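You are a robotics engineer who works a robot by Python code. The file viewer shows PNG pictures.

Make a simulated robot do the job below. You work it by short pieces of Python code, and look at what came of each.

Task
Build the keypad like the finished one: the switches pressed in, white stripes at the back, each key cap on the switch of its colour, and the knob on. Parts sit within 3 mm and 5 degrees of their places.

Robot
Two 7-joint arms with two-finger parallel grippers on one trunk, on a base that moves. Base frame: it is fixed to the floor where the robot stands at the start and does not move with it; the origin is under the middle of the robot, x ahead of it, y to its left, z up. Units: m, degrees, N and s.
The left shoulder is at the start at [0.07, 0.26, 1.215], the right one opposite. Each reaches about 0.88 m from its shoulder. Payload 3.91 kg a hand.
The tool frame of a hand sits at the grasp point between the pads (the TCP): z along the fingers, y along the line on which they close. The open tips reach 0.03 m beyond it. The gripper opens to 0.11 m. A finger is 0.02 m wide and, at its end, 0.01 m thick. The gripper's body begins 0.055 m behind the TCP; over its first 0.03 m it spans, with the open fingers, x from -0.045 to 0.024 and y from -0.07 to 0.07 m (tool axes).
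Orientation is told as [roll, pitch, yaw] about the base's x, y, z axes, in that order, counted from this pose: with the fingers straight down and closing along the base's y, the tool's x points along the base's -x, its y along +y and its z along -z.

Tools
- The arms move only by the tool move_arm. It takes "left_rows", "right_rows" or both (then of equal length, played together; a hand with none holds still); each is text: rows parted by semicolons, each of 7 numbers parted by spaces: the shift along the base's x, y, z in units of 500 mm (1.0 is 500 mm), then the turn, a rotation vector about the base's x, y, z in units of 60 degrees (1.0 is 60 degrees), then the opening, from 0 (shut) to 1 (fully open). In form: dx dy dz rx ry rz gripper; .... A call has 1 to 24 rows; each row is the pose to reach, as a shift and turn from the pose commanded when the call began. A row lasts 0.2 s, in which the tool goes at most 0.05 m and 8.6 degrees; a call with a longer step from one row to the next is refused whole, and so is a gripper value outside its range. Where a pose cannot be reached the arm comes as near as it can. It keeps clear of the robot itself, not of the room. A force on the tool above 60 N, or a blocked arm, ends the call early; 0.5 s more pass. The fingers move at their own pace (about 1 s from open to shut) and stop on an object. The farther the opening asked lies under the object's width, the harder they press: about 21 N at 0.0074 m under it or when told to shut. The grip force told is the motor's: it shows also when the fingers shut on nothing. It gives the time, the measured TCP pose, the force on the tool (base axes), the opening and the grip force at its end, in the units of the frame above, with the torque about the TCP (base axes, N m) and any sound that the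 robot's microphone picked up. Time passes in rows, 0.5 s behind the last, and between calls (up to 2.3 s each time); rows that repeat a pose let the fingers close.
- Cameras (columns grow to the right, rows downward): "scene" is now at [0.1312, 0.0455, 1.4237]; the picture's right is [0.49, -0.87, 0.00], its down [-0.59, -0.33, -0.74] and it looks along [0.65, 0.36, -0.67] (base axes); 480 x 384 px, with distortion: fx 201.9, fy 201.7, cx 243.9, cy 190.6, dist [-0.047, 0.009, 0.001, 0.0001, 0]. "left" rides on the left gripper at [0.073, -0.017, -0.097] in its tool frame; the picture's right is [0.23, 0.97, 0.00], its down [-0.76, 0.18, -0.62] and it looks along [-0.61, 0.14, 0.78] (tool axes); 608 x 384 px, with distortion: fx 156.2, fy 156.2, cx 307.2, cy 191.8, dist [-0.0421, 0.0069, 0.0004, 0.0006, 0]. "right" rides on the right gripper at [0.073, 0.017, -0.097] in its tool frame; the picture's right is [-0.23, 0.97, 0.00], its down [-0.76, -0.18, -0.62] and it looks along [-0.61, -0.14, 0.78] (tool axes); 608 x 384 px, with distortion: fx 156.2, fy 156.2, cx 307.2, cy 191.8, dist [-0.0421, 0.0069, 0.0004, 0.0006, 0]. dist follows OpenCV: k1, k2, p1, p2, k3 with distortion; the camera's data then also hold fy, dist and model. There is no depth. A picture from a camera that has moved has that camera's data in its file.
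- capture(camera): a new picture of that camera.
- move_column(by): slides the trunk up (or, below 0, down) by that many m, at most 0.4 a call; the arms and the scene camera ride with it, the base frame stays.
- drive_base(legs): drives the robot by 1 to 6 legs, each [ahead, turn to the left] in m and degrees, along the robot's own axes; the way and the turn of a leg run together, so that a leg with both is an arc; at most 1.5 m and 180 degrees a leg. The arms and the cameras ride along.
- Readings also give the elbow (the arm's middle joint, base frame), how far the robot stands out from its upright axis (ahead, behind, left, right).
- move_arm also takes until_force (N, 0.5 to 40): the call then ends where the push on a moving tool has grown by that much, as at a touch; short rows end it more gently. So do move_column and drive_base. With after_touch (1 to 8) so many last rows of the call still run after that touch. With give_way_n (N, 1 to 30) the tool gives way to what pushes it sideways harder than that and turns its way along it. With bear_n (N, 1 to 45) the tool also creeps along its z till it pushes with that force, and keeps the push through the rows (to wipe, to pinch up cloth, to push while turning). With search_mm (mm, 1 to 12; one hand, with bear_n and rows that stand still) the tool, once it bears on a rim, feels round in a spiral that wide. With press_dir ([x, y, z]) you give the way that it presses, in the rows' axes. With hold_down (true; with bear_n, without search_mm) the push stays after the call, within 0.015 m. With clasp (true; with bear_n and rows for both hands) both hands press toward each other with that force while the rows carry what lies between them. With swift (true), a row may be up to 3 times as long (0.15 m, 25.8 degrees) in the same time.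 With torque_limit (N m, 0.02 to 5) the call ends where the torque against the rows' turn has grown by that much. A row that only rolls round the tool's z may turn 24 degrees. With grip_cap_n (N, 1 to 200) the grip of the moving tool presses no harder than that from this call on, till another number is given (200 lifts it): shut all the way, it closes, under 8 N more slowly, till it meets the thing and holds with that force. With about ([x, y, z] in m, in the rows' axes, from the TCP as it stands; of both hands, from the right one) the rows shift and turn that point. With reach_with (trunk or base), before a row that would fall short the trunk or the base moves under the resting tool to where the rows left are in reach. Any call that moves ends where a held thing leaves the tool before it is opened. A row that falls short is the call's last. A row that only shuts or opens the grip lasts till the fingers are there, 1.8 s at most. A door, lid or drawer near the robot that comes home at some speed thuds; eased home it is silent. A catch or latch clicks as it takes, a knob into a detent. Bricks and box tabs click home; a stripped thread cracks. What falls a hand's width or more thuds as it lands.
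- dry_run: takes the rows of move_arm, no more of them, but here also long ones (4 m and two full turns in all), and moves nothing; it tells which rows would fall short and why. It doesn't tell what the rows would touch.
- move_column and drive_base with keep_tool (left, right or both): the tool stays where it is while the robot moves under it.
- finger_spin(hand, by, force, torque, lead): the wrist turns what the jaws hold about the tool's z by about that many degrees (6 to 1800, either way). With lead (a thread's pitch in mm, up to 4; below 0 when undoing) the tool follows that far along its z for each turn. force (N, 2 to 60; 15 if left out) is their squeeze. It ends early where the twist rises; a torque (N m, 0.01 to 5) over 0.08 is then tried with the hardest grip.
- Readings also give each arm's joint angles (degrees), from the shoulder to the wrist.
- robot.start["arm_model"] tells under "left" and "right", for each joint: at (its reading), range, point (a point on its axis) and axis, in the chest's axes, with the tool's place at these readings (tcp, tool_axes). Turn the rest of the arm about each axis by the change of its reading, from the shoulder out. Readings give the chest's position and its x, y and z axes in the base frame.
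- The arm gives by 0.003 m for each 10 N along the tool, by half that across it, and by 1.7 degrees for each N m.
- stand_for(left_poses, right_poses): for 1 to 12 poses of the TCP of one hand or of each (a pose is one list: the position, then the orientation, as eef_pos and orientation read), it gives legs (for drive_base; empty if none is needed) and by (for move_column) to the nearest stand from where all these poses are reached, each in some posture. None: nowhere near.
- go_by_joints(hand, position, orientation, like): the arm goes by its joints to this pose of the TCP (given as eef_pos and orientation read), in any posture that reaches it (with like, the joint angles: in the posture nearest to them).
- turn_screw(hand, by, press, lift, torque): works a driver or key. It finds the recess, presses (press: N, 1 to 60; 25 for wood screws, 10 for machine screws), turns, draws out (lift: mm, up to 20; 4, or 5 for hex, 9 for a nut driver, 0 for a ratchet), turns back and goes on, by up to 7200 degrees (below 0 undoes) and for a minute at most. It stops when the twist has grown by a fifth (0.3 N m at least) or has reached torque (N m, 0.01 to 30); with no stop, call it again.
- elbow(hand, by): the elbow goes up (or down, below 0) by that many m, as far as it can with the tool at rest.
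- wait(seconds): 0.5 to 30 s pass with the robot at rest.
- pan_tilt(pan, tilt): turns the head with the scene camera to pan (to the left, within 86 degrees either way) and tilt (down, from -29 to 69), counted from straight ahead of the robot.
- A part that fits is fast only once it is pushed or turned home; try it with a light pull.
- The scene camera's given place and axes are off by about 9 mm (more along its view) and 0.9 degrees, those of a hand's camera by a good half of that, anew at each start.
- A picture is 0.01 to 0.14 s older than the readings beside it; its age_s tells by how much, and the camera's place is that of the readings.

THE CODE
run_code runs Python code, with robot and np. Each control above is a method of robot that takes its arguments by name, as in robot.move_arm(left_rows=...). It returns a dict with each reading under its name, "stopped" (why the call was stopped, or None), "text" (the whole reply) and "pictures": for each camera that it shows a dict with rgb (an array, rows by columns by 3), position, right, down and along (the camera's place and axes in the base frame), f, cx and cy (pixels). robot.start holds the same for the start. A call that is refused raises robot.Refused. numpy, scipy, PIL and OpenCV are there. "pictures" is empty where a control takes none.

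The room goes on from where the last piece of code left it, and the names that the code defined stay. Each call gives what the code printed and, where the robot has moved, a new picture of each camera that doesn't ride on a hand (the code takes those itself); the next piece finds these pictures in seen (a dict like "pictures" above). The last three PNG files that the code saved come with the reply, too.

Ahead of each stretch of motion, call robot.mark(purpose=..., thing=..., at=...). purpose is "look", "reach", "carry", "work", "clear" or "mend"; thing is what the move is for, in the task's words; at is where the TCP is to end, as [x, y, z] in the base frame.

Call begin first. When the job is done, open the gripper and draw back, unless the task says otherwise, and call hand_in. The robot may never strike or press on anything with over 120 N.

Request:
begin()

```text
The code runs in /workdir/runs/start0.
clock: 0.0
left_eef_pos: [0.3777, 0.4352, 1.1637]
left_orientation: [0.0, -0.1, -0.1]
left_ft_force: [0.4, 0.0, -0.5]
left_wrist_torque: [0.02, -0.02, 0.03]
left_grip_width: 0.1099
left_grip_force: 0.1
left_joint angles: [-9.9, 134.8, 16.8, 123.3, -64.1, 36.9, 142.9]
left_elbow: [0.1471, 0.5214, 1.4797]
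right_eef_pos: [0.4508, -0.3669, 1.1741]
right_orientation: [0.0, 0.1, 0.1]
right_ft_force: [0.3, 0.1, 1.1]
right_wrist_torque: [0.02, 0.02, -0.01]
right_grip_width: 0.1099
right_grip_force: 0.0
right_joint angles: [143.4, 45.5, -125.3, 111.5, -83.6, 34.7, 146.4]
right_elbow: [0.2534, -0.5078, 1.4336]
trunk travel left (down, up): [-0.725, 0.215]
robot x, y, heading: [0.0036, -0.0005, 0.1]
stands out: [0.504, 0.284, 0.606, 0.593]
chest position: [0.0006, -0.0002, 1.2149]
chest axes: [[1.0, 0.0, -0.0001], [0.0, 1.0, 0.0], [0.0001, 0.0, 1.0]]
head pan, tilt: [29.3, 42.3]
at 0 s; pictures: scene
```

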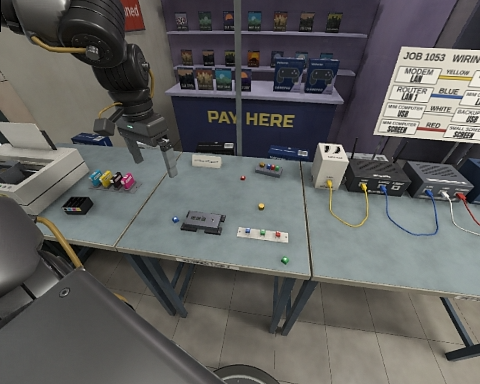

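```python
import numpy as np, cv2, json
from PIL import Image
print(robot.start.keys())
for k,v in robot.start.items():
    if k not in('pictures',): print(k, v)
def save(p,name,box=None,s=1):
    im=Image.fromarray(p['rgb'])
    if box: im=im.crop(box)
    im=im.resize((int(im.width*s),int(im.height*s)),Image.BICUBIC)
    im.save(name)
r=robot.capture(camera='scene')
print(r.keys(), r['text'])
p=r['pictures']['scene']
print({k:v for k,v in p.items() if k!='rgb'})
save(p,'s0.png',(150,130,330,280),6)
L=robot.capture(camera='left')['pictures']['left']
R=robot.capture(camera='right')['pictures']['right']
print({k:v for k,v in L.items() if k!='rgb'})
save(L,'l0.png',None,2)
save(R,'r0.png',None,2)
```

```text
dict_keys(['stopped', 'text', 'clock', 'left_eef_pos', 'left_orientation', 'left_ft_force', 'left_wrist_torque', 'left_grip_width', 'left_grip_force', 'left_joint angles', 'left_elbow', 'right_eef_pos', 'right_orientation', 'right_ft_force', 'right_wrist_torque', 'right_grip_width', 'right_grip_force', 'right_joint angles', 'right_elbow', 'trunk travel left (down, up)', 'robot x, y, heading', 'stands out', 'chest position', 'chest axes', 'head pan, tilt', 'pictures', 'arm_model'])
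stopped None
text clock: 0.0
left_eef_pos: [0.3777, 0.4352, 1.1637]
left_orientation: [0.0, -0.1, -0.1]
left_ft_force: [0.4, 0.0, -0.5]
left_wrist_torque: [0.02, -0.02, 0.03]
left_grip_width: 0.1099
left_grip_force: 0.1
left_joint angles: [-9.9, 134.8, 16.8, 123.3, -64.1, 36.9, 142.9]
left_elbow: [0.1471, 0.5214, 1.4797]
right_eef_pos: [0.4508, -0.3669, 1.1741]
right_orientation: [0.0, 0.1, 0.1]
right_ft_force: [0.3, 0.1, 1.1]
right_wrist_torque: [0.02, 0.02, -0.01]
right_grip_width: 0.1099
right_grip_force: 0.0
right_joint angles: [143.4, 45.5, -125.3, 111.5, -83.6, 34.7, 146.4]
right_elbow: [0.2534, -0.5078, 1.4336]
trunk travel left (down, up): [-0.725, 0.215]
robot x, y, heading: [0.0036, -0.0005, 0.1]
stands out: [0.504, 0.284, 0.606, 0.593]
chest position: [0.0006, -0.0002, 1.2149]
chest axes: [[1.0, 0.0, -0.0001], [0.0, 1.0, 0.0], [0.0001, 0.0, 1.0]]
head pan, tilt: [29.3, 42.3]
clock 0.0
left_eef_pos [0.3777, 0.4352, 1.1637]
left_orientation [0.0, -0.1, -0.1]
left_ft_force [0.4, 0.0, -0.5]
left_wrist_torque [0.02, -0.02, 0.03]
left_grip_width 0.1099
left_grip_force 0.1
left_joint angles [-9.9, 134.8, 16.8, 123.3, -64.1, 36.9, 142.9]
left_elbow [0.1471, 0.5214, 1.4797]
right_eef_pos [0.4508, -0.3669, 1.1741]
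right_orientation [0.0, 0.1, 0.1]
right_ft_force [0.3, 0.1, 1.1]
right_wrist_torque [0.02, 0.02, -0.01]
right_grip_width 0.1099
right_grip_force 0.0
right_joint angles [143.4, 45.5, -125.3, 111.5, -83.6, 34.7, 146.4]
right_elbow [0.2534, -0.5078, 1.4336]
trunk travel left (down, up) [-0.725, 0.215]
robot x, y, heading [0.0036, -0.0005, 0.1]
stands out [0.504, 0.284, 0.606, 0.593]
chest position [0.0006, -0.0002, 1.2149]
chest axes [[1.0, 0.0, -0.0001], [0.0, 1.0, 0.0], [0.0001, 0.0, 1.0]]
head pan, tilt [29.3, 42.3]
arm_model {'left': {'at': [-9.86, 134.77, 16.79, 123.28, -64.11, 36.93, 142.94], 'range': [[-66.0, 170.0], [-23.0, 147.0], [-147.0, 147.0], [2.0, 144.0], [-84.0, 84.0], [-115.0, 115.0], [-172.0, 172.0]], 'point': [[0.0698, 0.1878, 0.0001], [0.0698, 0.2601, 0.0001], [0.0835, 0.3407, 0.0789], [0.1458, 0.5224, 0.2638], [0.34, 0.4075, 0.2015], [0.3772, 0.4356, 0.1396], [0.3772, 0.4356, 0.0846]], 'axis': [[0.0, -1.0, 0.0], [0.9852, 0.0, -0.1712], [-0.1205, -0.7099, -0.6939], [0.1682, 0.6743, -0.7191], [-0.6376, -0.4819, -0.601], [-0.6028, 0.7979, -0.0001], [-0.0003, 0.0, 1.0]], 'slides': [False, False, False, False, False, False, False], 'tcp': [0.3773, 0.4356, -0.0504], 'tool_axes': [[-1.0, -0.0003, -0.0003], [-0.0003, 1.0, 0.0], [0.0003, 0.0, -1.0]]}, 'right': {'at': [143.4, 45.52, -125.27, 111.45, -83.65, 34.66, 146.44], 'range': [[-66.0, 170.0], [-23.0, 147.0], [-147.0, 147.0], [2.0, 144.0], [-84.0, 84.0], [-115.0, 115.0], [-172.0, 172.0]], 'point': [[0.0698, -0.1878, 0.0001], [0.0698, -0.2602, 0.0001], [0.1173, -0.3412, 0.0639], [0.2531, -0.5124, 0.2168], [0.414, -0.3424, 0.2133], [0.4507, -0.3668, 0.1496], [0.4508, -0.3667, 0.0946]], 'axis': [[0.0, -1.0, 0.0], [0.8029, 0.0, -0.5962], [0.4178, -0.7134, 0.5626], [-0.4099, 0.4046, 0.8175], [0.6853, -0.4548, 0.5687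], [0.5528, 0.8333, 0.0002], [0.0001, 0.0001, -1.0]], 'slides': [False, False, False, False, False, False, False], 'tcp': [0.4508, -0.3667, -0.0404], 'tool_axes': [[-1.0, 0.0, -0.0001], [0.0, 1.0, 0.0001], [0.0001, 0.0001, -1.0]]}}
dict_keys(['stopped', 'text', 'taken', 'pictures']) taken
{'position': array([0.1312, 0.0455, 1.4237]), 'right': array([ 0.4895, -0.872 ,  0.    ]), 'down': array([-0.5868, -0.3294, -0.7397]), 'along': array([ 0.645 ,  0.3621, -0.673 ]), 'f': 201.9, 'cx': 243.9, 'cy': 190.6, 'fy': 201.7, 'dist': array([-0.047 ,  0.009 ,  0.001 ,  0.0001,  0.    ]), 'model': 'radial', 'age_s': 0.113}
{'position': array([0.3044, 0.4193, 1.2616]), 'right': array([-0.2287,  0.9735, -0.0014]), 'down': array([0.7613, 0.1797, 0.623 ]), 'along': array([ 0.6068,  0.1414, -0.7822]), 'f': 156.2, 'cx': 307.2, 'cy': 191.8, 'fy': 156.2, 'dist': array([-0.0421,  0.0069,  0.0004,  0.0006,  0.    ]), 'model': 'radial', 'age_s': 0.097}
at 0 s; pictures: s0.png, l0.png, r0.png
```

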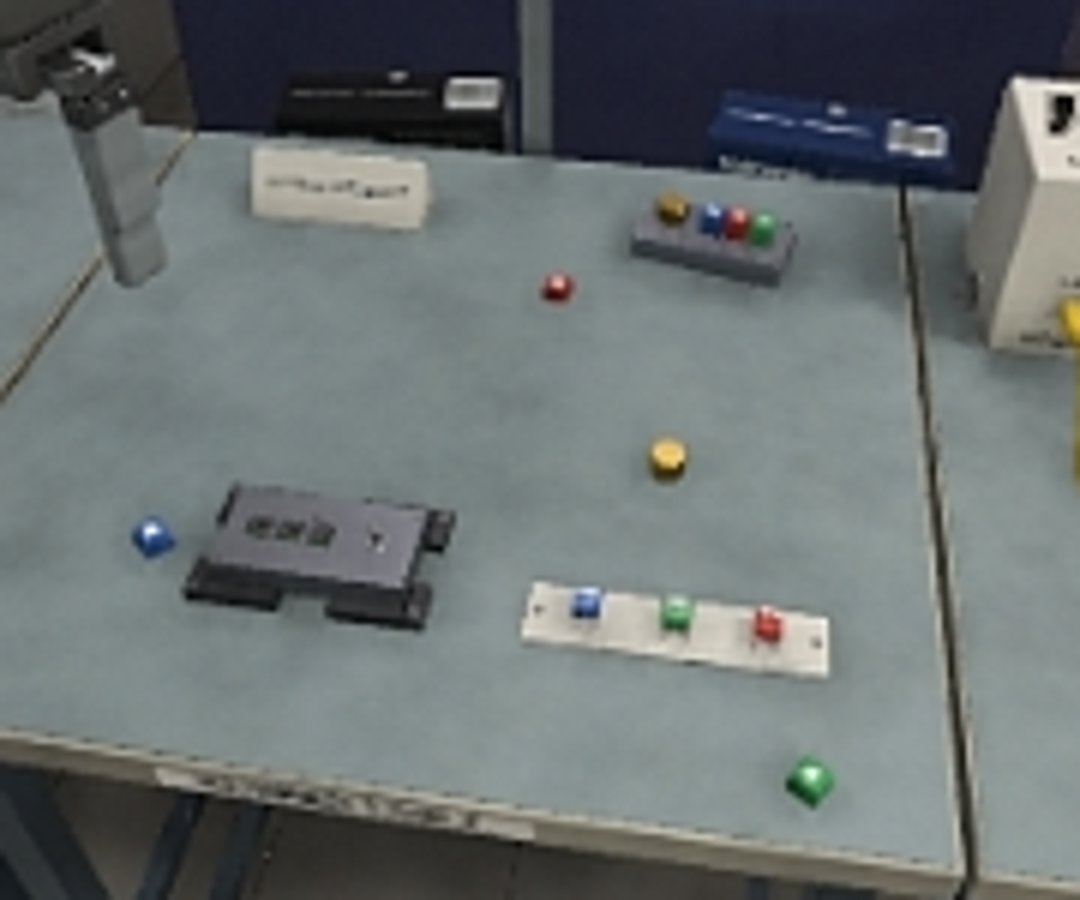

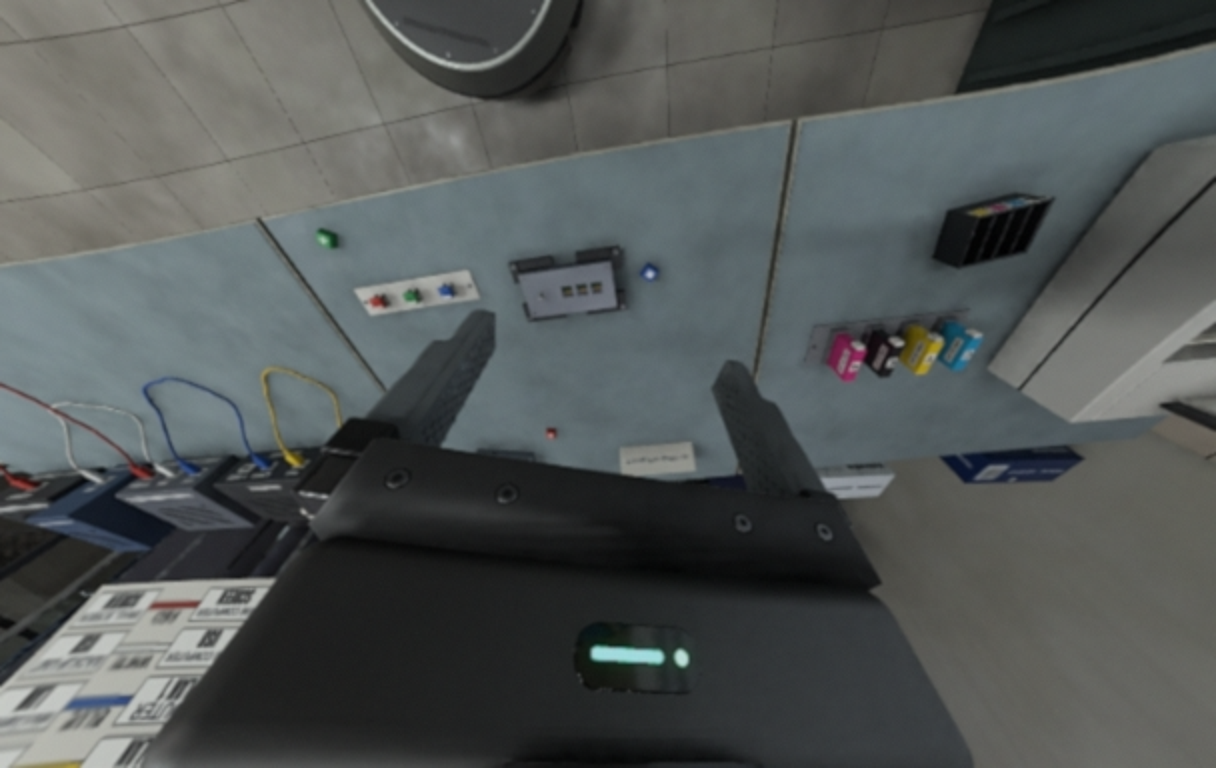

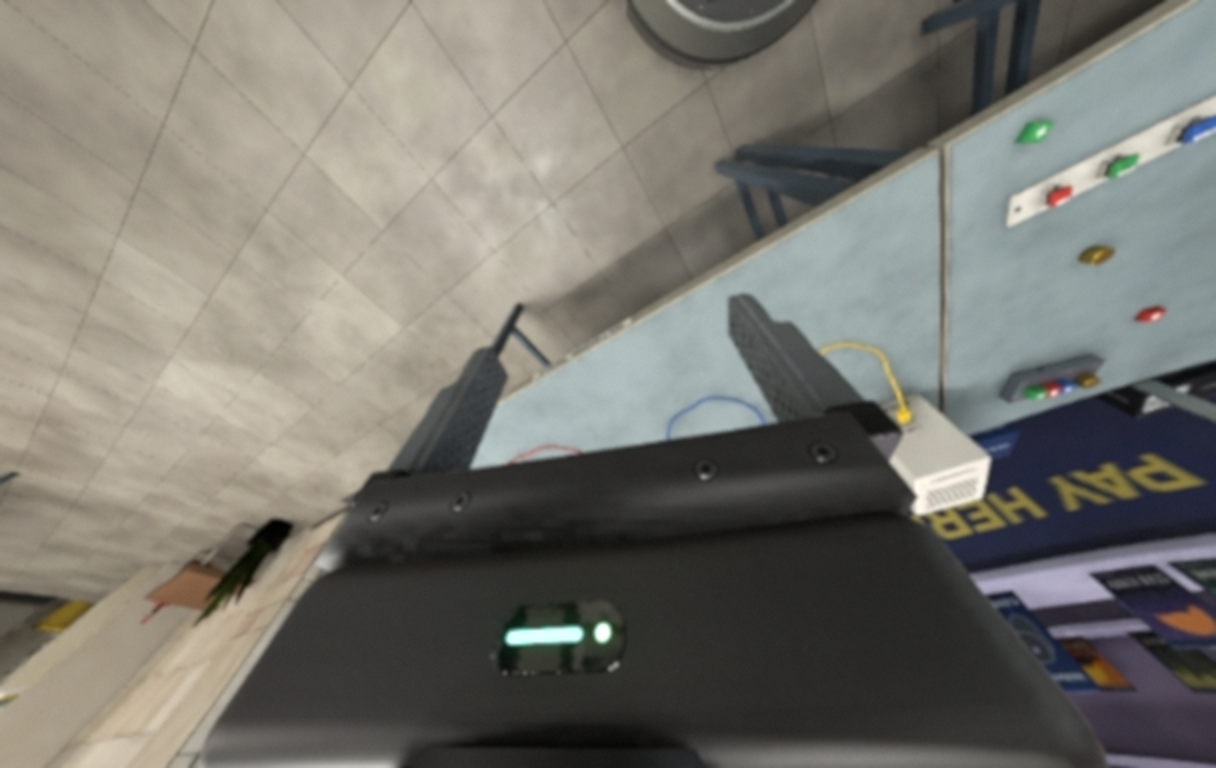

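```python
from scipy.spatial.transform import Rotation as Rot
from scipy.optimize import least_squares
S0=p; L0=L; R0=R
def Kof(p): return np.array([[p['f'],0,p['cx']],[0,p.get('fy',p['f']),p['cy']],[0,0,1.]])
def Rof(p):
    M=np.array([p['right'],p['down'],p['along']],float).T
    u,s,vt=np.linalg.svd(M); return u@vt
def ray(p,uv):
    n=cv2.undistortPointsIter(np.array([[uv]],float),Kof(p),np.array(p['dist'],float),None,None,(3,100,1e-10))[0,0]
    d=Rof(p)@np.array([n[0],n[1],1.]); return np.array(p['position'],float),d/np.linalg.norm(d)
def proj(p,X):
    X=np.atleast_2d(np.array(X,float))
    c=(X-p['position'])@Rof(p)
    x=c[:,0]/c[:,2]; y=c[:,1]/c[:,2]
    k1,k2,p1,p2,k3=p['dist']; r2=x*x+y*y; f=1+k1*r2+k2*r2**2+k3*r2**3
    xd=x*f+2*p1*x*y+p2*(r2+2*x*x); yd=y*f+p1*(r2+2*y*y)+2*p2*x*y
    return np.stack([p['f']*xd+p['cx'],p.get('fy',p['f'])*yd+p['cy']],1)
def onz(p,uv,z):
    o,d=ray(p,uv); return o+d*(z-o[2])/d[2]
def tri(obs):
    A=np.zeros((3,3));b=np.zeros(3)
    for p,uv in obs:
        o,d=ray(p,uv); M=np.eye(3)-np.outer(d,d); A+=M;b+=M@o
    X=np.linalg.solve(A,b)
    return X,[np.round(proj(p,X)[0]-uv,1) for p,uv in obs]
def s(u,v): return (150+u/6-.5,130+v/6-.5)
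def h(u,v): return (u/2-.5,v/2-.5)
pts={'gcap':(s(810,780),h(327,239),h(1036,131)),'bcap':(s(152,537),h(650,271),None),'rcap':(s(557,287),h(551,434),h(1151,315)),
'rsw':(s(768,624),h(378,301),h(1059,196)),'gsw':(s(677,613),h(413,296),h(1123,166)),'bsw':(s(587,603),h(447,290),h(1198,130)),'knob':(s(668,458),None,h(1097,255)),
'fg':(s(764,228),None,h(1034,393)),'fr':(s(738,222),None,h(1052,389)),'fk':(s(672,208),None,h(1087,381)),'shaft':(s(377,541),h(543,296),None)}
for k,v in pts.items():
    obs=[(c,uv) for c,uv in zip((S0,L0,R0),v) if uv is not None]
    X,e=tri(obs); print(k,X.round(4),e)
save(L0,'l0.png',(150,100,350,240),6)
save(S0,'s0.png',(245,152,295,187),20)
save(S0,'s1.png',(170,200,300,250),9)
```

```text
gcap [0.4673 0.0909 0.8574] [array([ 0.2, -1.4]), array([-0.4, -3. ]), array([-1. ,  1.8])]
bcap [0.4221 0.4941 0.8563] [array([ 0.8, -0.7]), array([ 0.8, -1.3])]
rcap [0.7561 0.4014 0.8555] [array([ 0.6, -0.8]), array([ 0.4, -1.5]), array([0.9, 0.4])]
rsw [0.5377 0.1439 0.8672] [array([ 0.3, -0.8]), array([ 0.1, -1.6]), array([-0.2,  0.8])]
gsw [0.5202 0.1921 0.8669] [array([ 0.2, -0.9]), array([-0. , -1.6]), array([-0.7,  0.8])]
bsw [0.5023 0.2386 0.8663] [array([ 0.5, -0.9]), array([ 0.3, -1.4]), array([-0.2,  0.3])]
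knob [0.6305 0.2509 0.8568] [array([ 0., -0.]), array([-0., -0.])]
fg [0.8688 0.2851 0.8764] [array([ 0., -0.]), array([-0., -0.])]
fr [0.8598 0.3034 0.8812] [array([ 0., -0.]), array([-0., -0.])]
fk [0.8576 0.3581 0.8772] [array([ 0. , -0.1]), array([-0.1, -0.1])]
shaft [0.4789 0.3649 0.8721] [array([ 0.9, -1.1]), array([ 0.7, -1.8])]
at 0 s; pictures: l0.png, s0.png, s1.png
```

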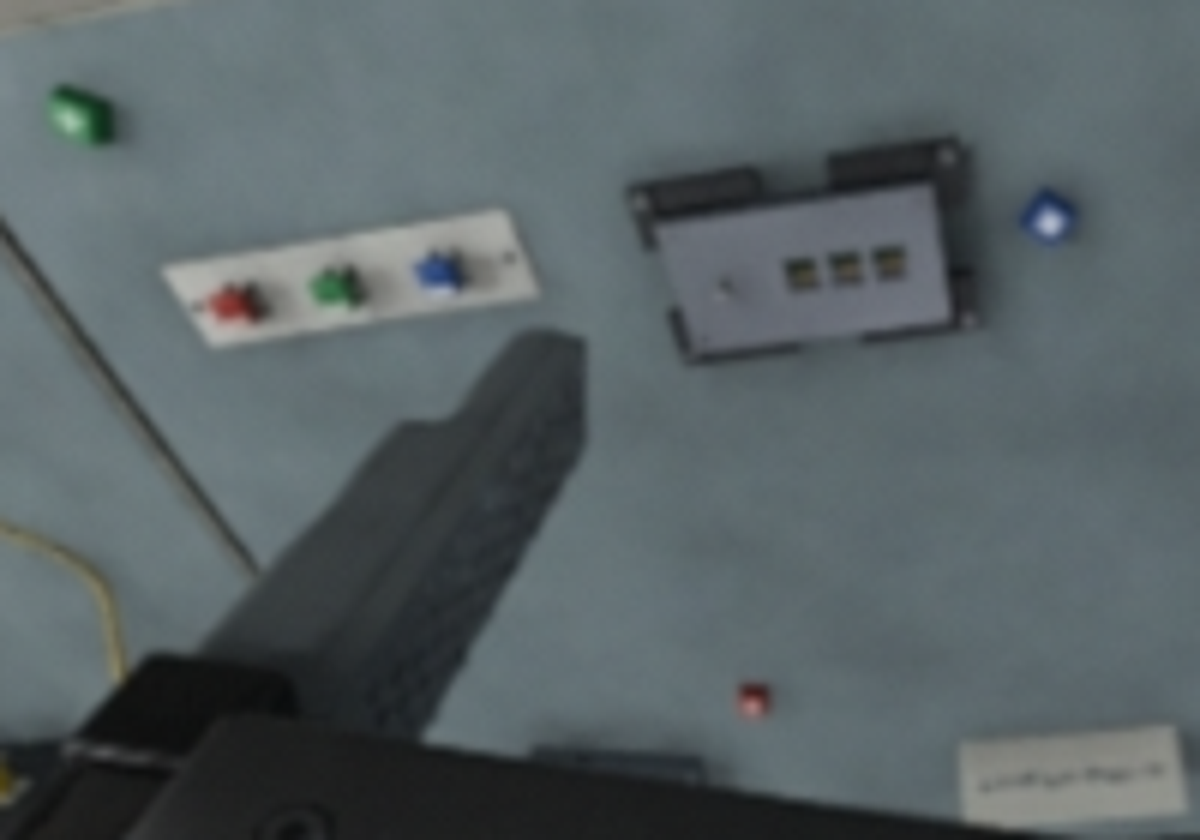

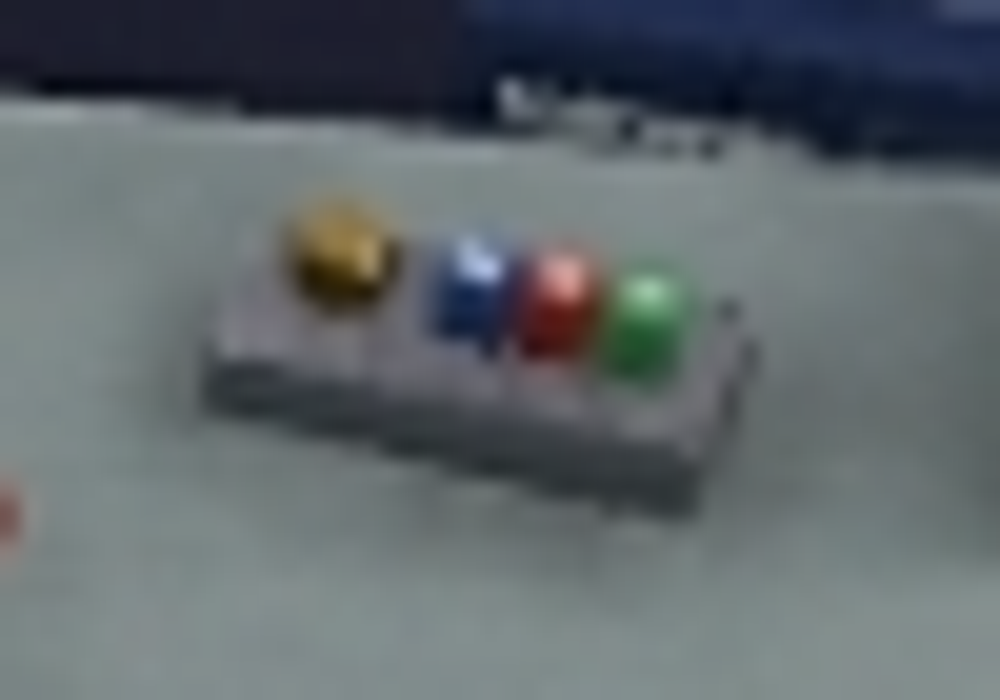

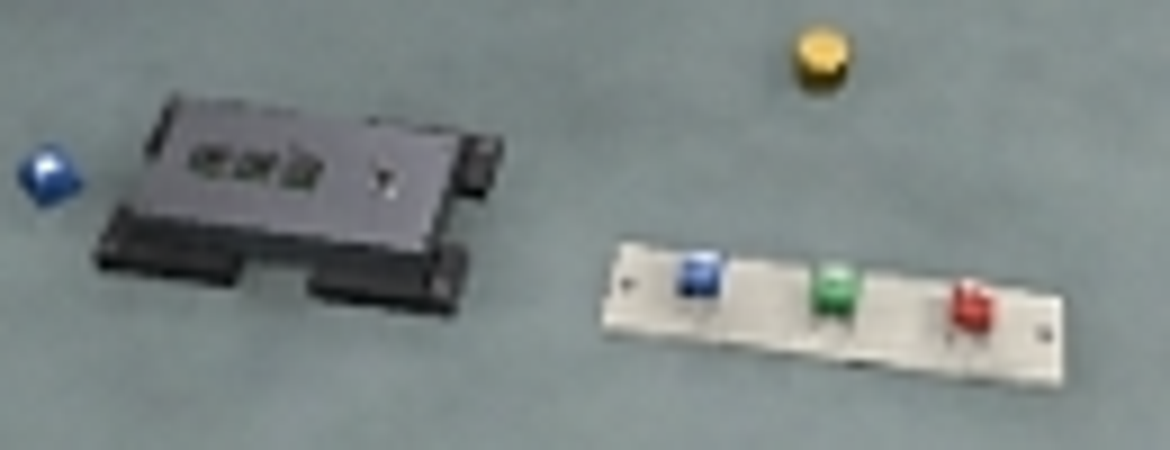

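```python
zt=0.85
for nm,uv in {'e1':s(0,735),'e2':s(960,875),'b1':s(200,130),'b2':s(900,180),'sign1':s(252,215),'sign2':s(425,230)}.items(): print(nm,onz(S0,uv,zt).round(3))
def l6(u,v): return (150+u/6-.5,100+v/6-.5)
for nm,uv in {'c1':l6(652,226),'c2':l6(935,182),'c3':l6(953,320),'c4':l6(693,352),'s1':l6(802,274),'s2':l6(846,268),'s3':l6(890,262),'sh':l6(725,288)}.items(): print(nm,onz(L0,uv,0.868).round(4))
P=[[0.538,0.144,0.89,0,0,-70],[0.502,0.239,0.89,0,0,-70],[0.465,0.40,0.89,0,0,-70],[0.467,0.091,0.88,0,0,-70],[0.422,0.494,0.88,0,0,-70],[0.756,0.401,0.88,0,0,-70],[0.63,0.25,0.88,0,0,-70]]
print(robot.stand_for(left_poses=P))
print(robot.stand_for(left_poses=P[:5]+P[6:]))
for q in P:
    d=(np.array(q[:3])-[0.3777,0.4352,1.1637])/0.5
    print(q, robot.dry_run(left_rows=f"{d[0]} {d[1]} {d[2]} 0 0 {q[5]/60} 1")['text'])
```

```text
e1 [0.279 0.475 0.85 ]
e2 [0.455 0.008 0.85 ]
b1 [0.797 0.799 0.85 ]
b2 [1.027 0.222 0.85 ]
sign1 [0.716 0.67  0.85 ]
sign2 [0.768 0.533 0.85 ]
c1 [0.4656 0.3286 0.868 ]
c2 [0.421  0.4414 0.868 ]
c3 [0.4784 0.4627 0.868 ]
c4 [0.5208 0.3497 0.868 ]
s1 [0.4724 0.3936 0.868 ]
s2 [0.4654 0.4119 0.868 ]
s3 [0.4585 0.43   0.868 ]
sh [0.4864 0.3614 0.868 ]
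{'stopped': None, 'text': 'legs: [[0.0, 26.6], [0.1677, 0.0], [0.0, -26.6]]\nby: 0.0', 'legs': [[0.0, 26.6], [0.1677, 0.0], [0.0, -26.6]], 'by': 0.0, 'pictures': {}}
{'stopped': None, 'text': 'legs: [[0.075, 0.0]]\nby: 0.0', 'legs': [[0.075, 0.0]], 'by': 0.0, 'pictures': {}}
[0.538, 0.144, 0.89, 0, 0, -70] left hand would fall short: row 1 (row 1: joint 1, 2 at its end (1 is at the shoulder); short by 0.148 m and 24.0 degrees; another posture of the arm reaches the last pose; with reach_with the robot looks for a place from which the rows are in reach)
[0.502, 0.239, 0.89, 0, 0, -70] left hand would fall short: row 1 (row 1: joint 1, 2 at its end (1 is at the shoulder); short by 0.061 m and 12.0 degrees; another posture of the arm reaches the last pose; with reach_with the robot looks for a place from which the rows are in reach)
[0.465, 0.4, 0.89, 0, 0, -70] every row is in reach
[0.467, 0.091, 0.88, 0, 0, -70] left hand would fall short: row 1 (row 1: joint 1, 2 at its end (1 is at the shoulder); short by 0.177 m and 27.0 degrees; another posture of the arm reaches the last pose; with reach_with the robot looks for a place from which the rows are in reach)
[0.422, 0.494, 0.88, 0, 0, -70] every row is in reach
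[0.756, 0.401, 0.88, 0, 0, -70] left hand would fall short: row 1 (row 1: joint 1, 2 at its end (1 is at the shoulder); short by 0.178 m and 26.0 degrees; no clear posture reaches the last pose from here; it does with the base 0.1 m ahead and 0.0 to the left; it does with the tool turned by [10.0, -28.0, 0.0] degrees about the base axes; with reach_with the robot looks for a place from which the rows are in reach)
[0.63, 0.25, 0.88, 0, 0, -70] left hand would fall short: row 1 (row 1: joint 1, 2 at its end (1 is at the shoulder); short by 0.13 m and 22.0 degrees; another posture of the arm reaches the last pose; with reach_with the robot looks for a place from which the rows are in reach)
at 0 s; pictures: scene
```

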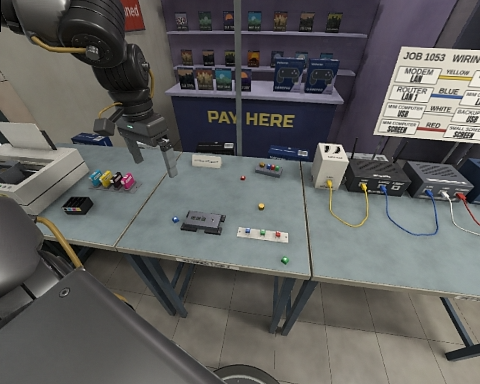

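```python
AM=robot.start['arm_model']
def fk(q,hand='left',full=False):
    m=AM[hand]; Rm=np.eye(3); t=np.zeros(3); P=[]
    for i in range(7):
        a=np.array(m['axis'][i]);a=a/np.linalg.norm(a); pt=np.array(m['point'][i])
        P.append(Rm@pt+t)
        Ri=Rot.from_rotvec(a*np.radians(q[i]-m['at'][i])).as_matrix()
        t=t+Rm@(pt-Ri@pt); Rm=Rm@Ri
    T=np.array(m['tool_axes']).T
    if full: return Rm@np.array(m['tcp'])+t, Rm@T, P
    return Rm@np.array(m['tcp'])+t, Rm@T
RD=np.diag([-1.,1,-1])
def Rtool(rpy): return Rot.from_euler('xyz',rpy,degrees=True).as_matrix()@RD
def ik(pos,Rt,q0,hand='left',w=0.0):
    rg=np.array(AM[hand]['range']); mid=rg.mean(1); hw=(rg[:,1]-rg[:,0])/2
    def f(q):
        p_,R_=fk(q,hand)
        return np.r_[(p_-pos)*100,Rot.from_matrix(R_@Rt.T).as_rotvec()*30,0.05*((q-mid)/hw)**4]
    r=least_squares(f,np.clip(q0,rg[:,0]+.01,rg[:,1]-.01),bounds=(rg[:,0],rg[:,1]),max_nfev=60)
    return r.x,np.linalg.norm(r.fun[:6]),np.min(np.minimum(r.x-rg[:,0],rg[:,1]-r.x)[:6])
qA=np.array(AM['left']['at']); qB=np.array([100,45,-100,100,-60,40,100.])
import time
t0=time.time()
for hand,seeds in (('left',[qA,np.array([60,60,-60,90,60,60,100.]),np.array([120,50,-110,90,-60,50,100.]),np.array([60,60,60,90,-60,60,100.])]),('right',[np.array(AM['right']['at'])])):
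  for q0 in seeds:
    print(hand,q0)
    for dz in (0,-0.12):
      for x in (0.35,0.45,0.55,0.65):
        row=[]
        for y in (-0.1,0,0.1,0.2,0.3,0.4,0.5):
            q,e,mg=ik(np.array([x,y*(1 if hand=='left' else -1),0.89-1.215-dz]),Rtool([0,0,-90]),q0,hand)
            row.append('%4.0f'%mg if e<0.1 else '   .')
        print(dz,x,''.join(row), q.round(0))
print(time.time()-t0)
```

```text
left [ -9.86 134.77  16.79 123.28 -64.11  36.93 142.94]
0 0.35    .   .   .   .   0  10  23 [-43. 117.   5. 121. -45.  -2.  43.]
0 0.45    .   .   .   .   .   5  10 [-56. 129.  15. 104. -40.  10.  44.]
0 0.55    .   .   .   .   .   .   0 [-66. 141.  17.  82. -34.  25.  44.]
0 0.65    .   .   .   .   .   .   . [-66. 147.  13.  73. -26.  32.  48.]
-0.12 0.35    .   .   .   .   0   6  18 [-18. 122.  -0. 126. -56.  13.  45.]
-0.12 0.45    .   .   .   .   5  14  19 [-38. 128.  17. 107. -56.  20.  42.]
-0.12 0.55    .   .   .   .   0   5   9 [-53. 138.  26.  84. -56.  30.  35.]
-0.12 0.65    .   .   .   .   .   .   . [-66. 147.  32.  57. -59.  39.  26.]
left [ 60.  60. -60.  90.  60.  60. 100.]
0 0.35    4   .   .   .   0  10  23 [-43. 120.   2. 121. -42.  -2.  43.]
0 0.45    6  20  20   .   .   5   . [  70.   39. -147.    2.   84.  111.  135.]
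0 0.55    0  15  20  20  19  17   . [  75.   34. -147.    2.   84.  113.  140.]
0 0.65    .   2  20  21  19  16  13 [  91.   26. -134.   28.  -66.   38.   10.]
-0.12 0.35    6   .   .   .   0   6  18 [-18. 125.  -4. 126. -51.  13.  45.]
-0.12 0.45    7  21  23   .   5  14   . [-66. 147. -43.  50.  80.  59. 112.]
-0.12 0.55    1  18  21  19  16   .   9 [-53. 138.  24.  84. -53.  31.  37.]
-0.12 0.65    .   4  17  17  15  13   . [  86.   31. -147.    2.   84.  115.  144.]
left [ 120.   50. -110.   90.  -60.   50.  100.]
0 0.35    4  16  14   6   6  12   9 [ 101.   80. -116.  120.  -75.   -6.   39.]
0 0.45    6  20  22  20  18  16  14 [ 101.   66. -119.  101.  -70.    1.   34.]
0 0.55    0  17  20  20  19  17  16 [  98.   51. -120.   75.  -68.   11.   25.]
0 0.65    .   2  17  18  17  16  13 [  91.   26. -134.   28.  -66.   38.   10.]
-0.12 0.35    6  19   8   0   0   5   0 [ 149.   76. -147.  125.  -84.   10.   43.]
-0.12 0.45    7  21  23  20  16  11   7 [ 129.   63. -134.  105.  -77.   14.   37.]
-0.12 0.55    1  18  21  19  16  13  10 [ 118.   49. -132.   80.  -74.   21.   27.]
-0.12 0.65    .   4  17  17  15  13   4 [ 105.   27. -143.   36.  -72.   45.   10.]
left [ 60.  60.  60.  90. -60.  60. 100.]
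0 0.35    4  16  14   .   0  10  23 [-43. 117.   6. 121. -45.  -2.  42.]
0 0.45    6  20  21  18  18  16  10 [-56. 129.  15. 104. -40.  10.  44.]
0 0.55    0  16  20  20  20  17  16 [  98.   51. -120.   75.  -68.   11.   25.]
0 0.65    .   2  14  14  13  16  13 [  91.   26. -134.   28.  -66.   38.   10.]
-0.12 0.35    6  19   8   .   0   6  18 [-18. 122.  -0. 126. -56.  13.  45.]
-0.12 0.45    7  21  23   .   5  14  19 [-38. 128.  17. 107. -56.  20.  42.]
-0.12 0.55    1  18  20  19  16  13   9 [-53. 138.  26.  84. -56.  30.  35.]
-0.12 0.65    .   4  15  17  15  11   4 [ 105.   27. -143.   36.  -72.   45.   10.]
right [ 143.4    45.52 -125.27  111.45  -83.65   34.66  146.44]
0 0.35    .   .   .   .   .   .   . [ -2.  74.   1.  96. -84.  -6. 172.]
0 0.45    .   .   .   .   .   .   . [ 69.  63. -74.  67. -84.   1. 172.]
0 0.55    .   .   .   .   .   .   . [ 83.  40. -94.  35. -84.   7. 172.]
0 0.65    .   4   .   .   .   .   . [  85.   21. -123.    8.  -78.   34.  172.]
-0.12 0.35    .   .   .   .   .   .   . [ 140.   76. -147.   89.  -84.   23.  172.]
-0.12 0.45    .   .   .   .   .   .   . [ 116.   52. -136.   62.  -84.   35.  172.]
-0.12 0.55    .   .   .   .   .   .   . [ 105.   31. -142.   33.  -84.   48.  172.]
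-0.12 0.65    .   .   .   .   .   .   . [  97.   19. -147.   12.  -84.   55.  172.]
43.06847906112671
at 0 s; pictures: none, as the robot has not moved
```

```python
robot.mark(purpose='reach',thing='keypad parts on the table',at=[0.488,0.435,1.164])
r=robot.drive_base(legs=[[0.11,0]])
print(r['text'])
last=r
L1=robot.capture(camera='left')['pictures']['left']
S1=robot.capture(camera='scene')['pictures']['scene']
R1=robot.capture(camera='right')['pictures']['right']
save(S1,'s0.png',(120,130,330,310),5)
save(L1,'l0.png',(130,40,400,230),4)
```

```text
clock: 1.9
left_eef_pos: [0.4879, 0.4362, 1.1657]
left_orientation: [0.0, -0.2, -0.1]
left_ft_force: [0.4, 0.5, 0.6]
left_wrist_torque: [-0.02, -0.03, 0.04]
left_grip_width: 0.1099
left_grip_force: 0.0
left_joint angles: [-9.9, 134.8, 16.8, 123.3, -64.1, 36.9, 142.9]
left_elbow: [0.2553, 0.5197, 1.4779]
right_eef_pos: [0.5613, -0.3674, 1.1754]
right_orientation: [0.0, 0.0, 0.1]
right_ft_force: [-0.3, -0.5, -0.2]
right_wrist_torque: [-0.02, 0.03, -0.01]
right_grip_width: 0.1099
right_grip_force: 0.0
right_joint angles: [143.4, 45.5, -125.3, 111.4, -83.7, 34.7, 146.4]
right_elbow: [0.3648, -0.5137, 1.4325]
trunk travel left (down, up): [-0.725, 0.215]
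robot x, y, heading: [0.1128, -0.0016, -0.1]
stands out: [0.503, 0.284, 0.606, 0.593]
chest position: [0.1106, -0.0008, 1.2156]
chest axes: [[1.0, -0.0001, 0.0012], [0.0001, 1.0, 0.0], [-0.0012, 0.0, 1.0]]
head pan, tilt: [29.3, 42.3]
at 2 s; pictures: scene, s0.png, l0.png
```

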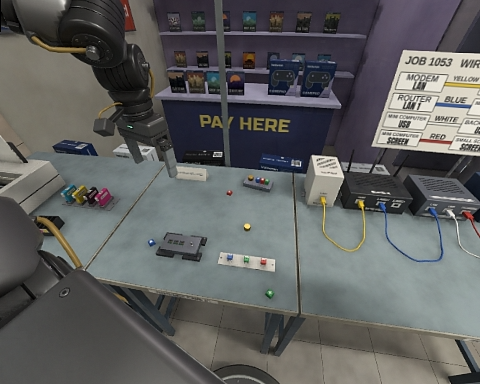

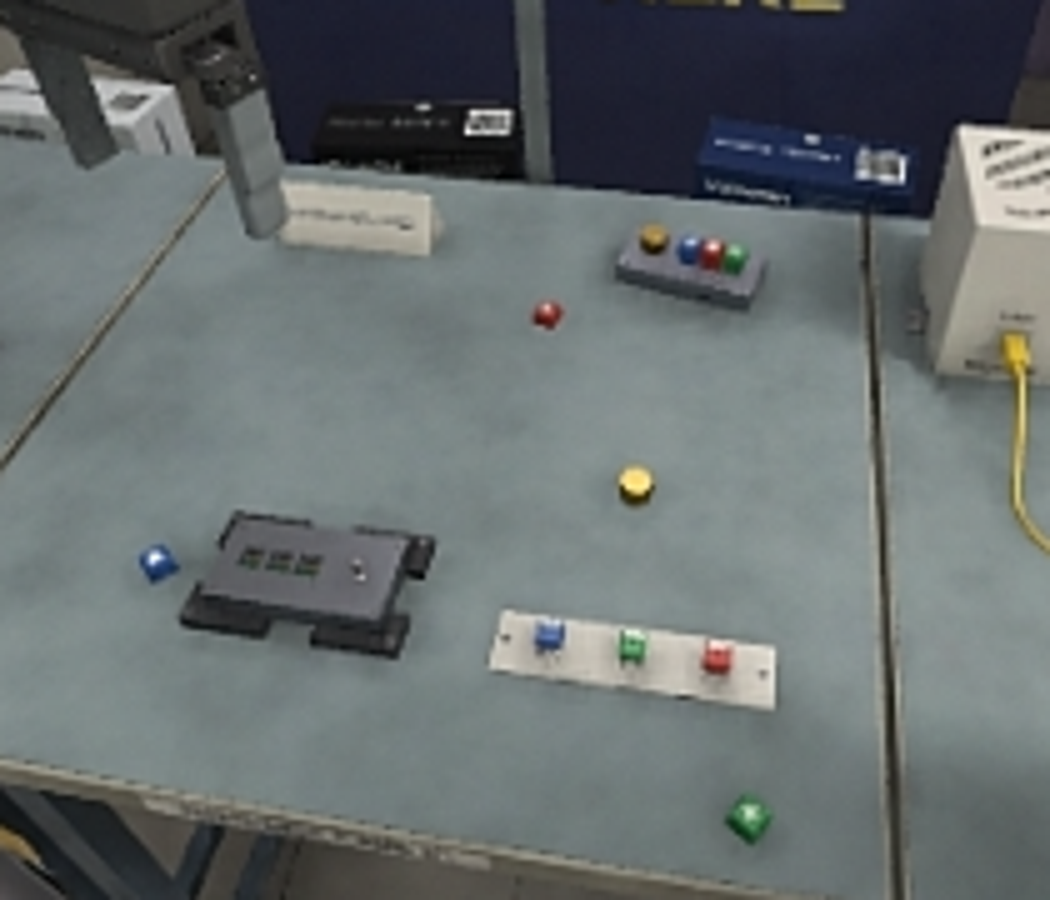

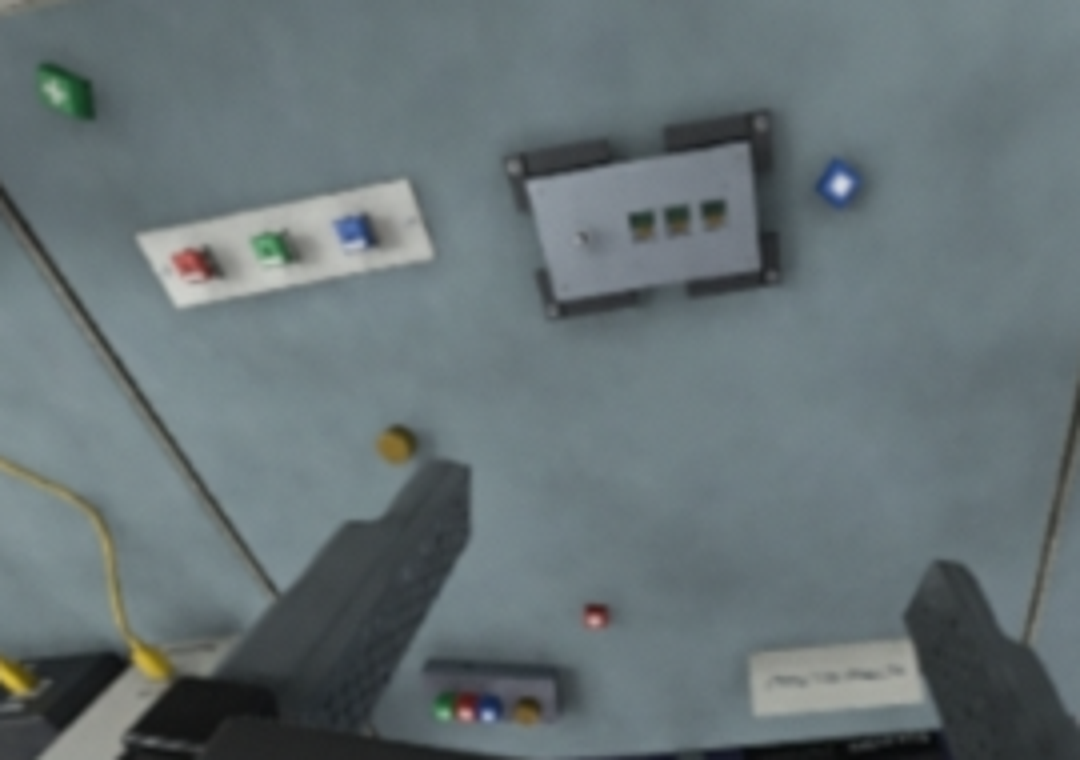

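```python
def chest(r): return np.array(r['chest position']), np.array(r['chest axes']).T
cp,cR=chest(last)
def ikw(pos,rpy,q0): return ik(cR.T@(np.array(pos)-cp),cR.T@Rtool(rpy),np.array(q0,float))
qB=[100,45,-120,70,-60,30,100]
for pos,rpy in (([0.905,0.335,0.955],[0,-40,10]),([0.86,0.34,1.0],[0,-35,10]),([0.756,0.401,0.878],[0,0,-70]),([0.756,0.401,0.878],[0,0,20]),([0.422,0.494,0.878],[0,0,-70]),([0.467,0.091,0.878],[0,0,-70]),([0.465,0.41,0.9],[0,0,-70]),([0.465,0.41,0.96],[0,0,-70]),([0.502,0.239,0.95],[0,0,-70])):
    q,e,mg=ikw(pos,rpy,qB); print(pos,rpy,q.round(0),round(e,3),round(mg))
q1,_,_=ikw([0.905,0.335,0.955],[0,-40,10],qB)
q0=np.array(last['left_joint angles'])
for t in np.linspace(0,1,11):
    p_,R_,PP=fk(q0+(q1-q0)*t,full=True); print(round(t,1),(cp+p_).round(3),R_[:,2].round(2),(cp+PP[3]).round(2))
```

```text
[0.905, 0.335, 0.955] [0, -40, 10] [ 85.  28. -92.  55. -50. -24. 119.] 0.0 34
[0.86, 0.34, 1.0] [0, -35, 10] [ 93.  33. -95.  68. -62. -20. 131.] 0.0 22
[0.756, 0.401, 0.878] [0, 0, -70] [  92.   29. -121.   51.  -67.   20.   46.] 0.0 17
[0.756, 0.401, 0.878] [0, 0, 20] [  91.   29. -118.   50.  -69.   18.  134.] 0.0 15
[0.422, 0.494, 0.878] [0, 0, -70] [  90.   85. -107.  126.  -76.  -10.   60.] 0.0 8
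[0.467, 0.091, 0.878] [0, 0, -70] [  98.    7. -119.  127.  -63.  -10.  136.] 0.0 17
[0.465, 0.41, 0.9] [0, 0, -70] [ 104.   67. -122.  131.  -72.   -8.   81.] 0.0 12
[0.465, 0.41, 0.96] [0, 0, -70] [ 121.   67. -128.  135.  -75.    1.   85.] 0.0 9
[0.502, 0.239, 0.95] [0, 0, -70] [ 110.   35. -120.  134.  -65.   -1.  115.] 0.001 10
0.0 [0.488 0.435 1.165] [-0.  0. -1.] [0.26 0.52 1.48]
0.1 [0.508 0.498 1.157] [ 0.2  -0.11 -0.98] [0.21 0.57 1.43]
0.2 [0.525 0.555 1.127] [ 0.35 -0.17 -0.92] [0.19 0.61 1.37]
0.3 [0.546 0.592 1.077] [ 0.45 -0.21 -0.87] [0.18 0.63 1.3 ]
0.4 [0.577 0.602 1.014] [ 0.51 -0.23 -0.83] [0.2  0.64 1.23]
0.5 [0.621 0.585 0.952] [ 0.53 -0.25 -0.81] [0.25 0.63 1.17]
0.6 [0.674 0.544 0.902] [ 0.52 -0.26 -0.82] [0.3  0.61 1.13]
0.7 [0.731 0.49  0.873] [ 0.5  -0.23 -0.83] [0.37 0.57 1.11]
0.8 [0.79  0.432 0.87 ] [ 0.5  -0.16 -0.85] [0.43 0.53 1.12]
0.9 [0.849 0.379 0.895] [ 0.54 -0.04 -0.84] [0.49 0.47 1.14]
1.0 [0.905 0.335 0.954] [ 0.63  0.11 -0.77] [0.53 0.41 1.19]
at 2 s; pictures: none, as the robot has not moved
```

```python
pos=[0.72,0.36,1.13]; rpy=[0,-20,8]
q1,e,mg=ikw(pos,rpy,qB); print(q1.round(0),e,mg)
for t in np.linspace(0,1,6):
    p_,R_,PP=fk(q0+(q1-q0)*t,full=True); print(round(t,1),(cp+p_).round(3),R_[:,2].round(2),(cp+PP[3]).round(2))
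robot.mark(purpose='look',thing='the finished keypad',at=[0.905,0.335,0.955])
r=robot.go_by_joints(hand='left',position=pos,orientation=rpy,like=[float(x) for x in q1])
print(r['text']); last=r
PICS={}
def cap(name):
    p=robot.capture(camera='left')['pictures']['left']; p['tcp']=np.array(last['left_eef_pos']); p['rpy']=np.array(last['left_orientation']); p['w']=last['left_grip_width']; PICS[name]=p; return p
A=cap('a')
save(A,'l0.png',None,2)
```

```text
[ 128.   40. -122.   94.  -71.   11.  150.] 9.268810157019998e-05 13.44664270138945
0.0 [0.488 0.435 1.165] [-0.  0. -1.] [0.26 0.52 1.48]
0.2 [0.467 0.525 1.127] [ 0.22 -0.23 -0.95] [0.16 0.6  1.38]
0.4 [0.502 0.51  1.043] [ 0.3  -0.45 -0.84] [0.18 0.64 1.25]
0.6 [0.582 0.422 1.002] [ 0.22 -0.55 -0.8 ] [0.29 0.62 1.2 ]
0.8 [0.657 0.348 1.026] [ 0.18 -0.39 -0.9 ] [0.4  0.57 1.25]
1.0 [0.72  0.36  1.129] [ 0.34  0.05 -0.94] [0.43 0.48 1.39]
clock: 6.9
left_eef_pos: [0.7196, 0.3594, 1.1307]
left_orientation: [0.0, -20.1, 8.0]
left_ft_force: [0.1, 0.1, 0.5]
left_wrist_torque: [0.02, -0.03, -0.01]
left_grip_width: 0.1099
left_grip_force: 0.0
left_joint angles: [126.2, 40.5, -119.2, 93.9, -72.9, 9.5, 149.3]
left_elbow: [0.434, 0.4855, 1.3864]
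right_eef_pos: [0.563, -0.3679, 1.1739]
right_orientation: [0.0, 0.1, 0.1]
right_ft_force: [-0.1, 0.2, 0.4]
right_wrist_torque: [-0.04, 0.02, 0.0]
right_grip_width: 0.1099
right_grip_force: 0.0
right_joint angles: [143.4, 45.5, -125.4, 111.5, -83.5, 34.6, 146.5]
right_elbow: [0.3648, -0.5137, 1.4325]
trunk travel left (down, up): [-0.725, 0.215]
robot x, y, heading: [0.1128, -0.0016, -0.1]
stands out: [0.636, 0.284, 0.567, 0.593]
chest position: [0.1123, -0.0001, 1.2161]
chest axes: [[1.0, 0.0, -0.0001], [0.0, 1.0, 0.0002], [0.0001, -0.0002, 1.0]]
head pan, tilt: [29.3, 42.3]
at 7 s; pictures: scene, l0.png
```

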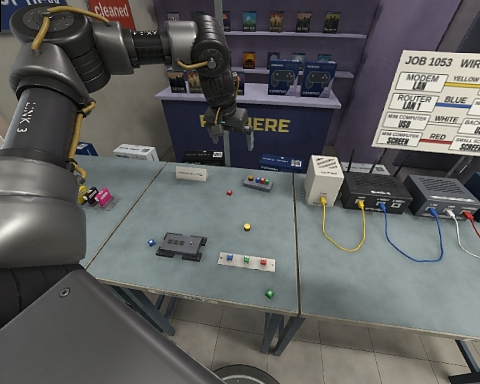

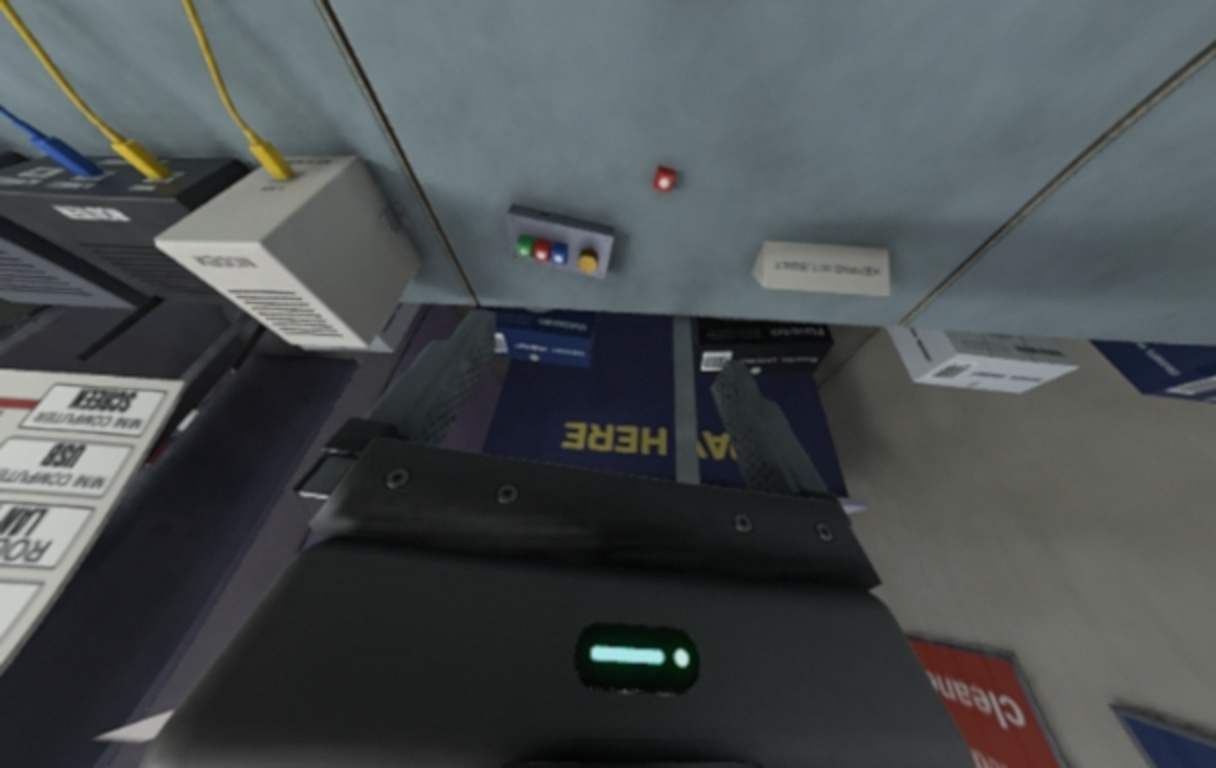

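```python
from scipy.spatial.transform import Slerp
CMD={'p':np.array(pos,float),'R':Rtool(rpy),'g':1.0}
def meas(r): return np.array(r['left_eef_pos']),Rtool(r['left_orientation'])
def brief(r):
    print({k:r.get(k) for k in ('clock','stopped','left_eef_pos','left_orientation','left_ft_force','left_wrist_torque','left_grip_width','left_grip_force','left_joint angles')})
    std=('clock','left_','right_','trunk travel','robot x','stands out','chest','head pan')
    for ln in r['text'].split('\n'):
        if not ln.startswith(std): print('  >>',ln)
def mkrows(ps,Rs,gs):
    rows=[]
    for p_,R_,g in zip(ps,Rs,gs):
        d=(np.array(p_)-CMD['p'])/0.5; rv=np.degrees(Rot.from_matrix(R_@CMD['R'].T).as_rotvec())/60
        rows.append(' '.join('%.6f'%x for x in list(d)+list(rv)+[g]))
    return '; '.join(rows)
def path(way,R=None,g=None,vmax=0.04,wmax=7.5,rot_end=1.0,rot_start=0.0,g_span=(0,1),blend=0.02,nmin=2,n=None):
    # smooth path through waypoints (corners rounded), eased in and out
    W=[CMD['p']]+[np.array(w,float) for w in way]
    pts=[W[0]]
    for i in range(1,len(W)-1):
        a,b,c=W[i-1],W[i],W[i+1]
        la,lc=np.linalg.norm(b-a),np.linalg.norm(c-b)
        ra=min(blend,la*0.5); rc=min(blend,lc*0.5)
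        p0=b-(b-a)/la*ra; p2=b+(c-b)/lc*rc
        for t in np.linspace(0,1,9): pts.append((1-t)**2*p0+2*t*(1-t)*b+t*t*p2)
    pts.append(W[-1]); pts=np.array(pts)
    sl=np.r_[0,np.cumsum(np.linalg.norm(np.diff(pts,axis=0),axis=1)+1e-9)]
    R=CMD['R'] if R is None else R; g=CMD['g'] if g is None else g
    rv=Rot.from_matrix(R@CMD['R'].T).as_rotvec(); ang=np.degrees(np.linalg.norm(rv))
    for N in ([n] if n else range(nmin,60)):
        t=np.arange(1,N+1)/N; u=0.35*t+0.65*(3*t*t-2*t**3)
        ps=np.stack([np.interp(u*sl[-1],sl,pts[:,k]) for k in range(3)],1)
        ur=np.clip((t-rot_start)/(rot_end-rot_start),0,1)
        if np.max(np.diff(np.r_[0,u]))*sl[-1]<=vmax and np.max(np.diff(np.r_[0,ur]))*ang<=wmax: break
    Rs=[Rot.from_rotvec(rv*x).as_matrix()@CMD['R'] for x in ur]
    ug=np.clip((t-g_span[0])/(g_span[1]-g_span[0]),0,1)
    gs=CMD['g']+(g-CMD['g'])*ug
    return list(ps),Rs,list(gs)
def run(ps,Rs,gs,dry=False,quiet=False,**kw):
    global last
    if dry:
        idx=np.unique(np.linspace(0,len(ps)-1,min(24,len(ps))).round().astype(int))
        t=robot.dry_run(left_rows=mkrows([ps[i] for i in idx],[Rs[i] for i in idx],[gs[i] for i in idx]))['text']; print(len(ps),'rows:',t); return t
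    for i in range(0,len(ps),24):
        r=robot.move_arm(left_rows=mkrows(ps[i:i+24],Rs[i:i+24],gs[i:i+24]),**kw); last=r
        j=min(i+24,len(ps))-1
        CMD['g']=float(gs[j])
        if r['stopped'] or 'bear_n' in kw or 'give_way_n' in kw:
            CMD['p']=meas(r)[0]; CMD['R']=Rs[j]; break
        CMD['p']=np.array(ps[j]); CMD['R']=Rs[j]
    if not quiet: brief(r)
    return r
def go(way,R=None,g=None,check=True,**kw):
    pk={k:kw.pop(k) for k in list(kw) if k in('vmax','wmax','rot_end','rot_start','g_span','blend','nmin','n')}
    P_=path(way,R,g,**pk)
    if check:
        t=run(*P_,dry=True)
        if 'every row is in reach' not in t: raise RuntimeError('reach')
    return run(*P_,**kw)
go([[0.905,0.335,0.955]],Rtool([0,-40,10]))
B=cap('b')
def show(p,name,X,half=60,s=8,rot=True):
    c=proj(p,X)[0]; u0=int(round(c[0]-half)); v0=int(round(c[1]-half*0.75))
    im=Image.fromarray(p['rgb']).crop((u0,v0,u0+2*half,v0+int(1.5*half))); im=im.resize((im.width*s,im.height*s),Image.BICUBIC)
    if rot: im=im.rotate(180)
    im.save(name); print(name,'origin',u0,v0,'scale',s); return u0,v0
save(B,'l0.png',None,2)
show(B,'l1.png',[0.862,0.32,0.875],80,7)
```

```text
9 rows: every row is in reach
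{'clock': 9.2, 'stopped': None, 'left_eef_pos': [0.905, 0.3339, 0.9543], 'left_orientation': [-0.1, -40.0, 9.9], 'left_ft_force': [-0.4, 0.3, 0.0], 'left_wrist_torque': [0.03, -0.03, 0.01], 'left_grip_width': 0.1099, 'left_grip_force': 0.1, 'left_joint angles': [95.5, 25.4, -119.2, 58.8, -41.7, -11.6, 137.0]}
  >> left joints allow a turn about the tool's z of: [320.0, -320.0]
l1.png origin 246 -7 scale 7
at 9 s; pictures: scene, l0.png, l1.png
```

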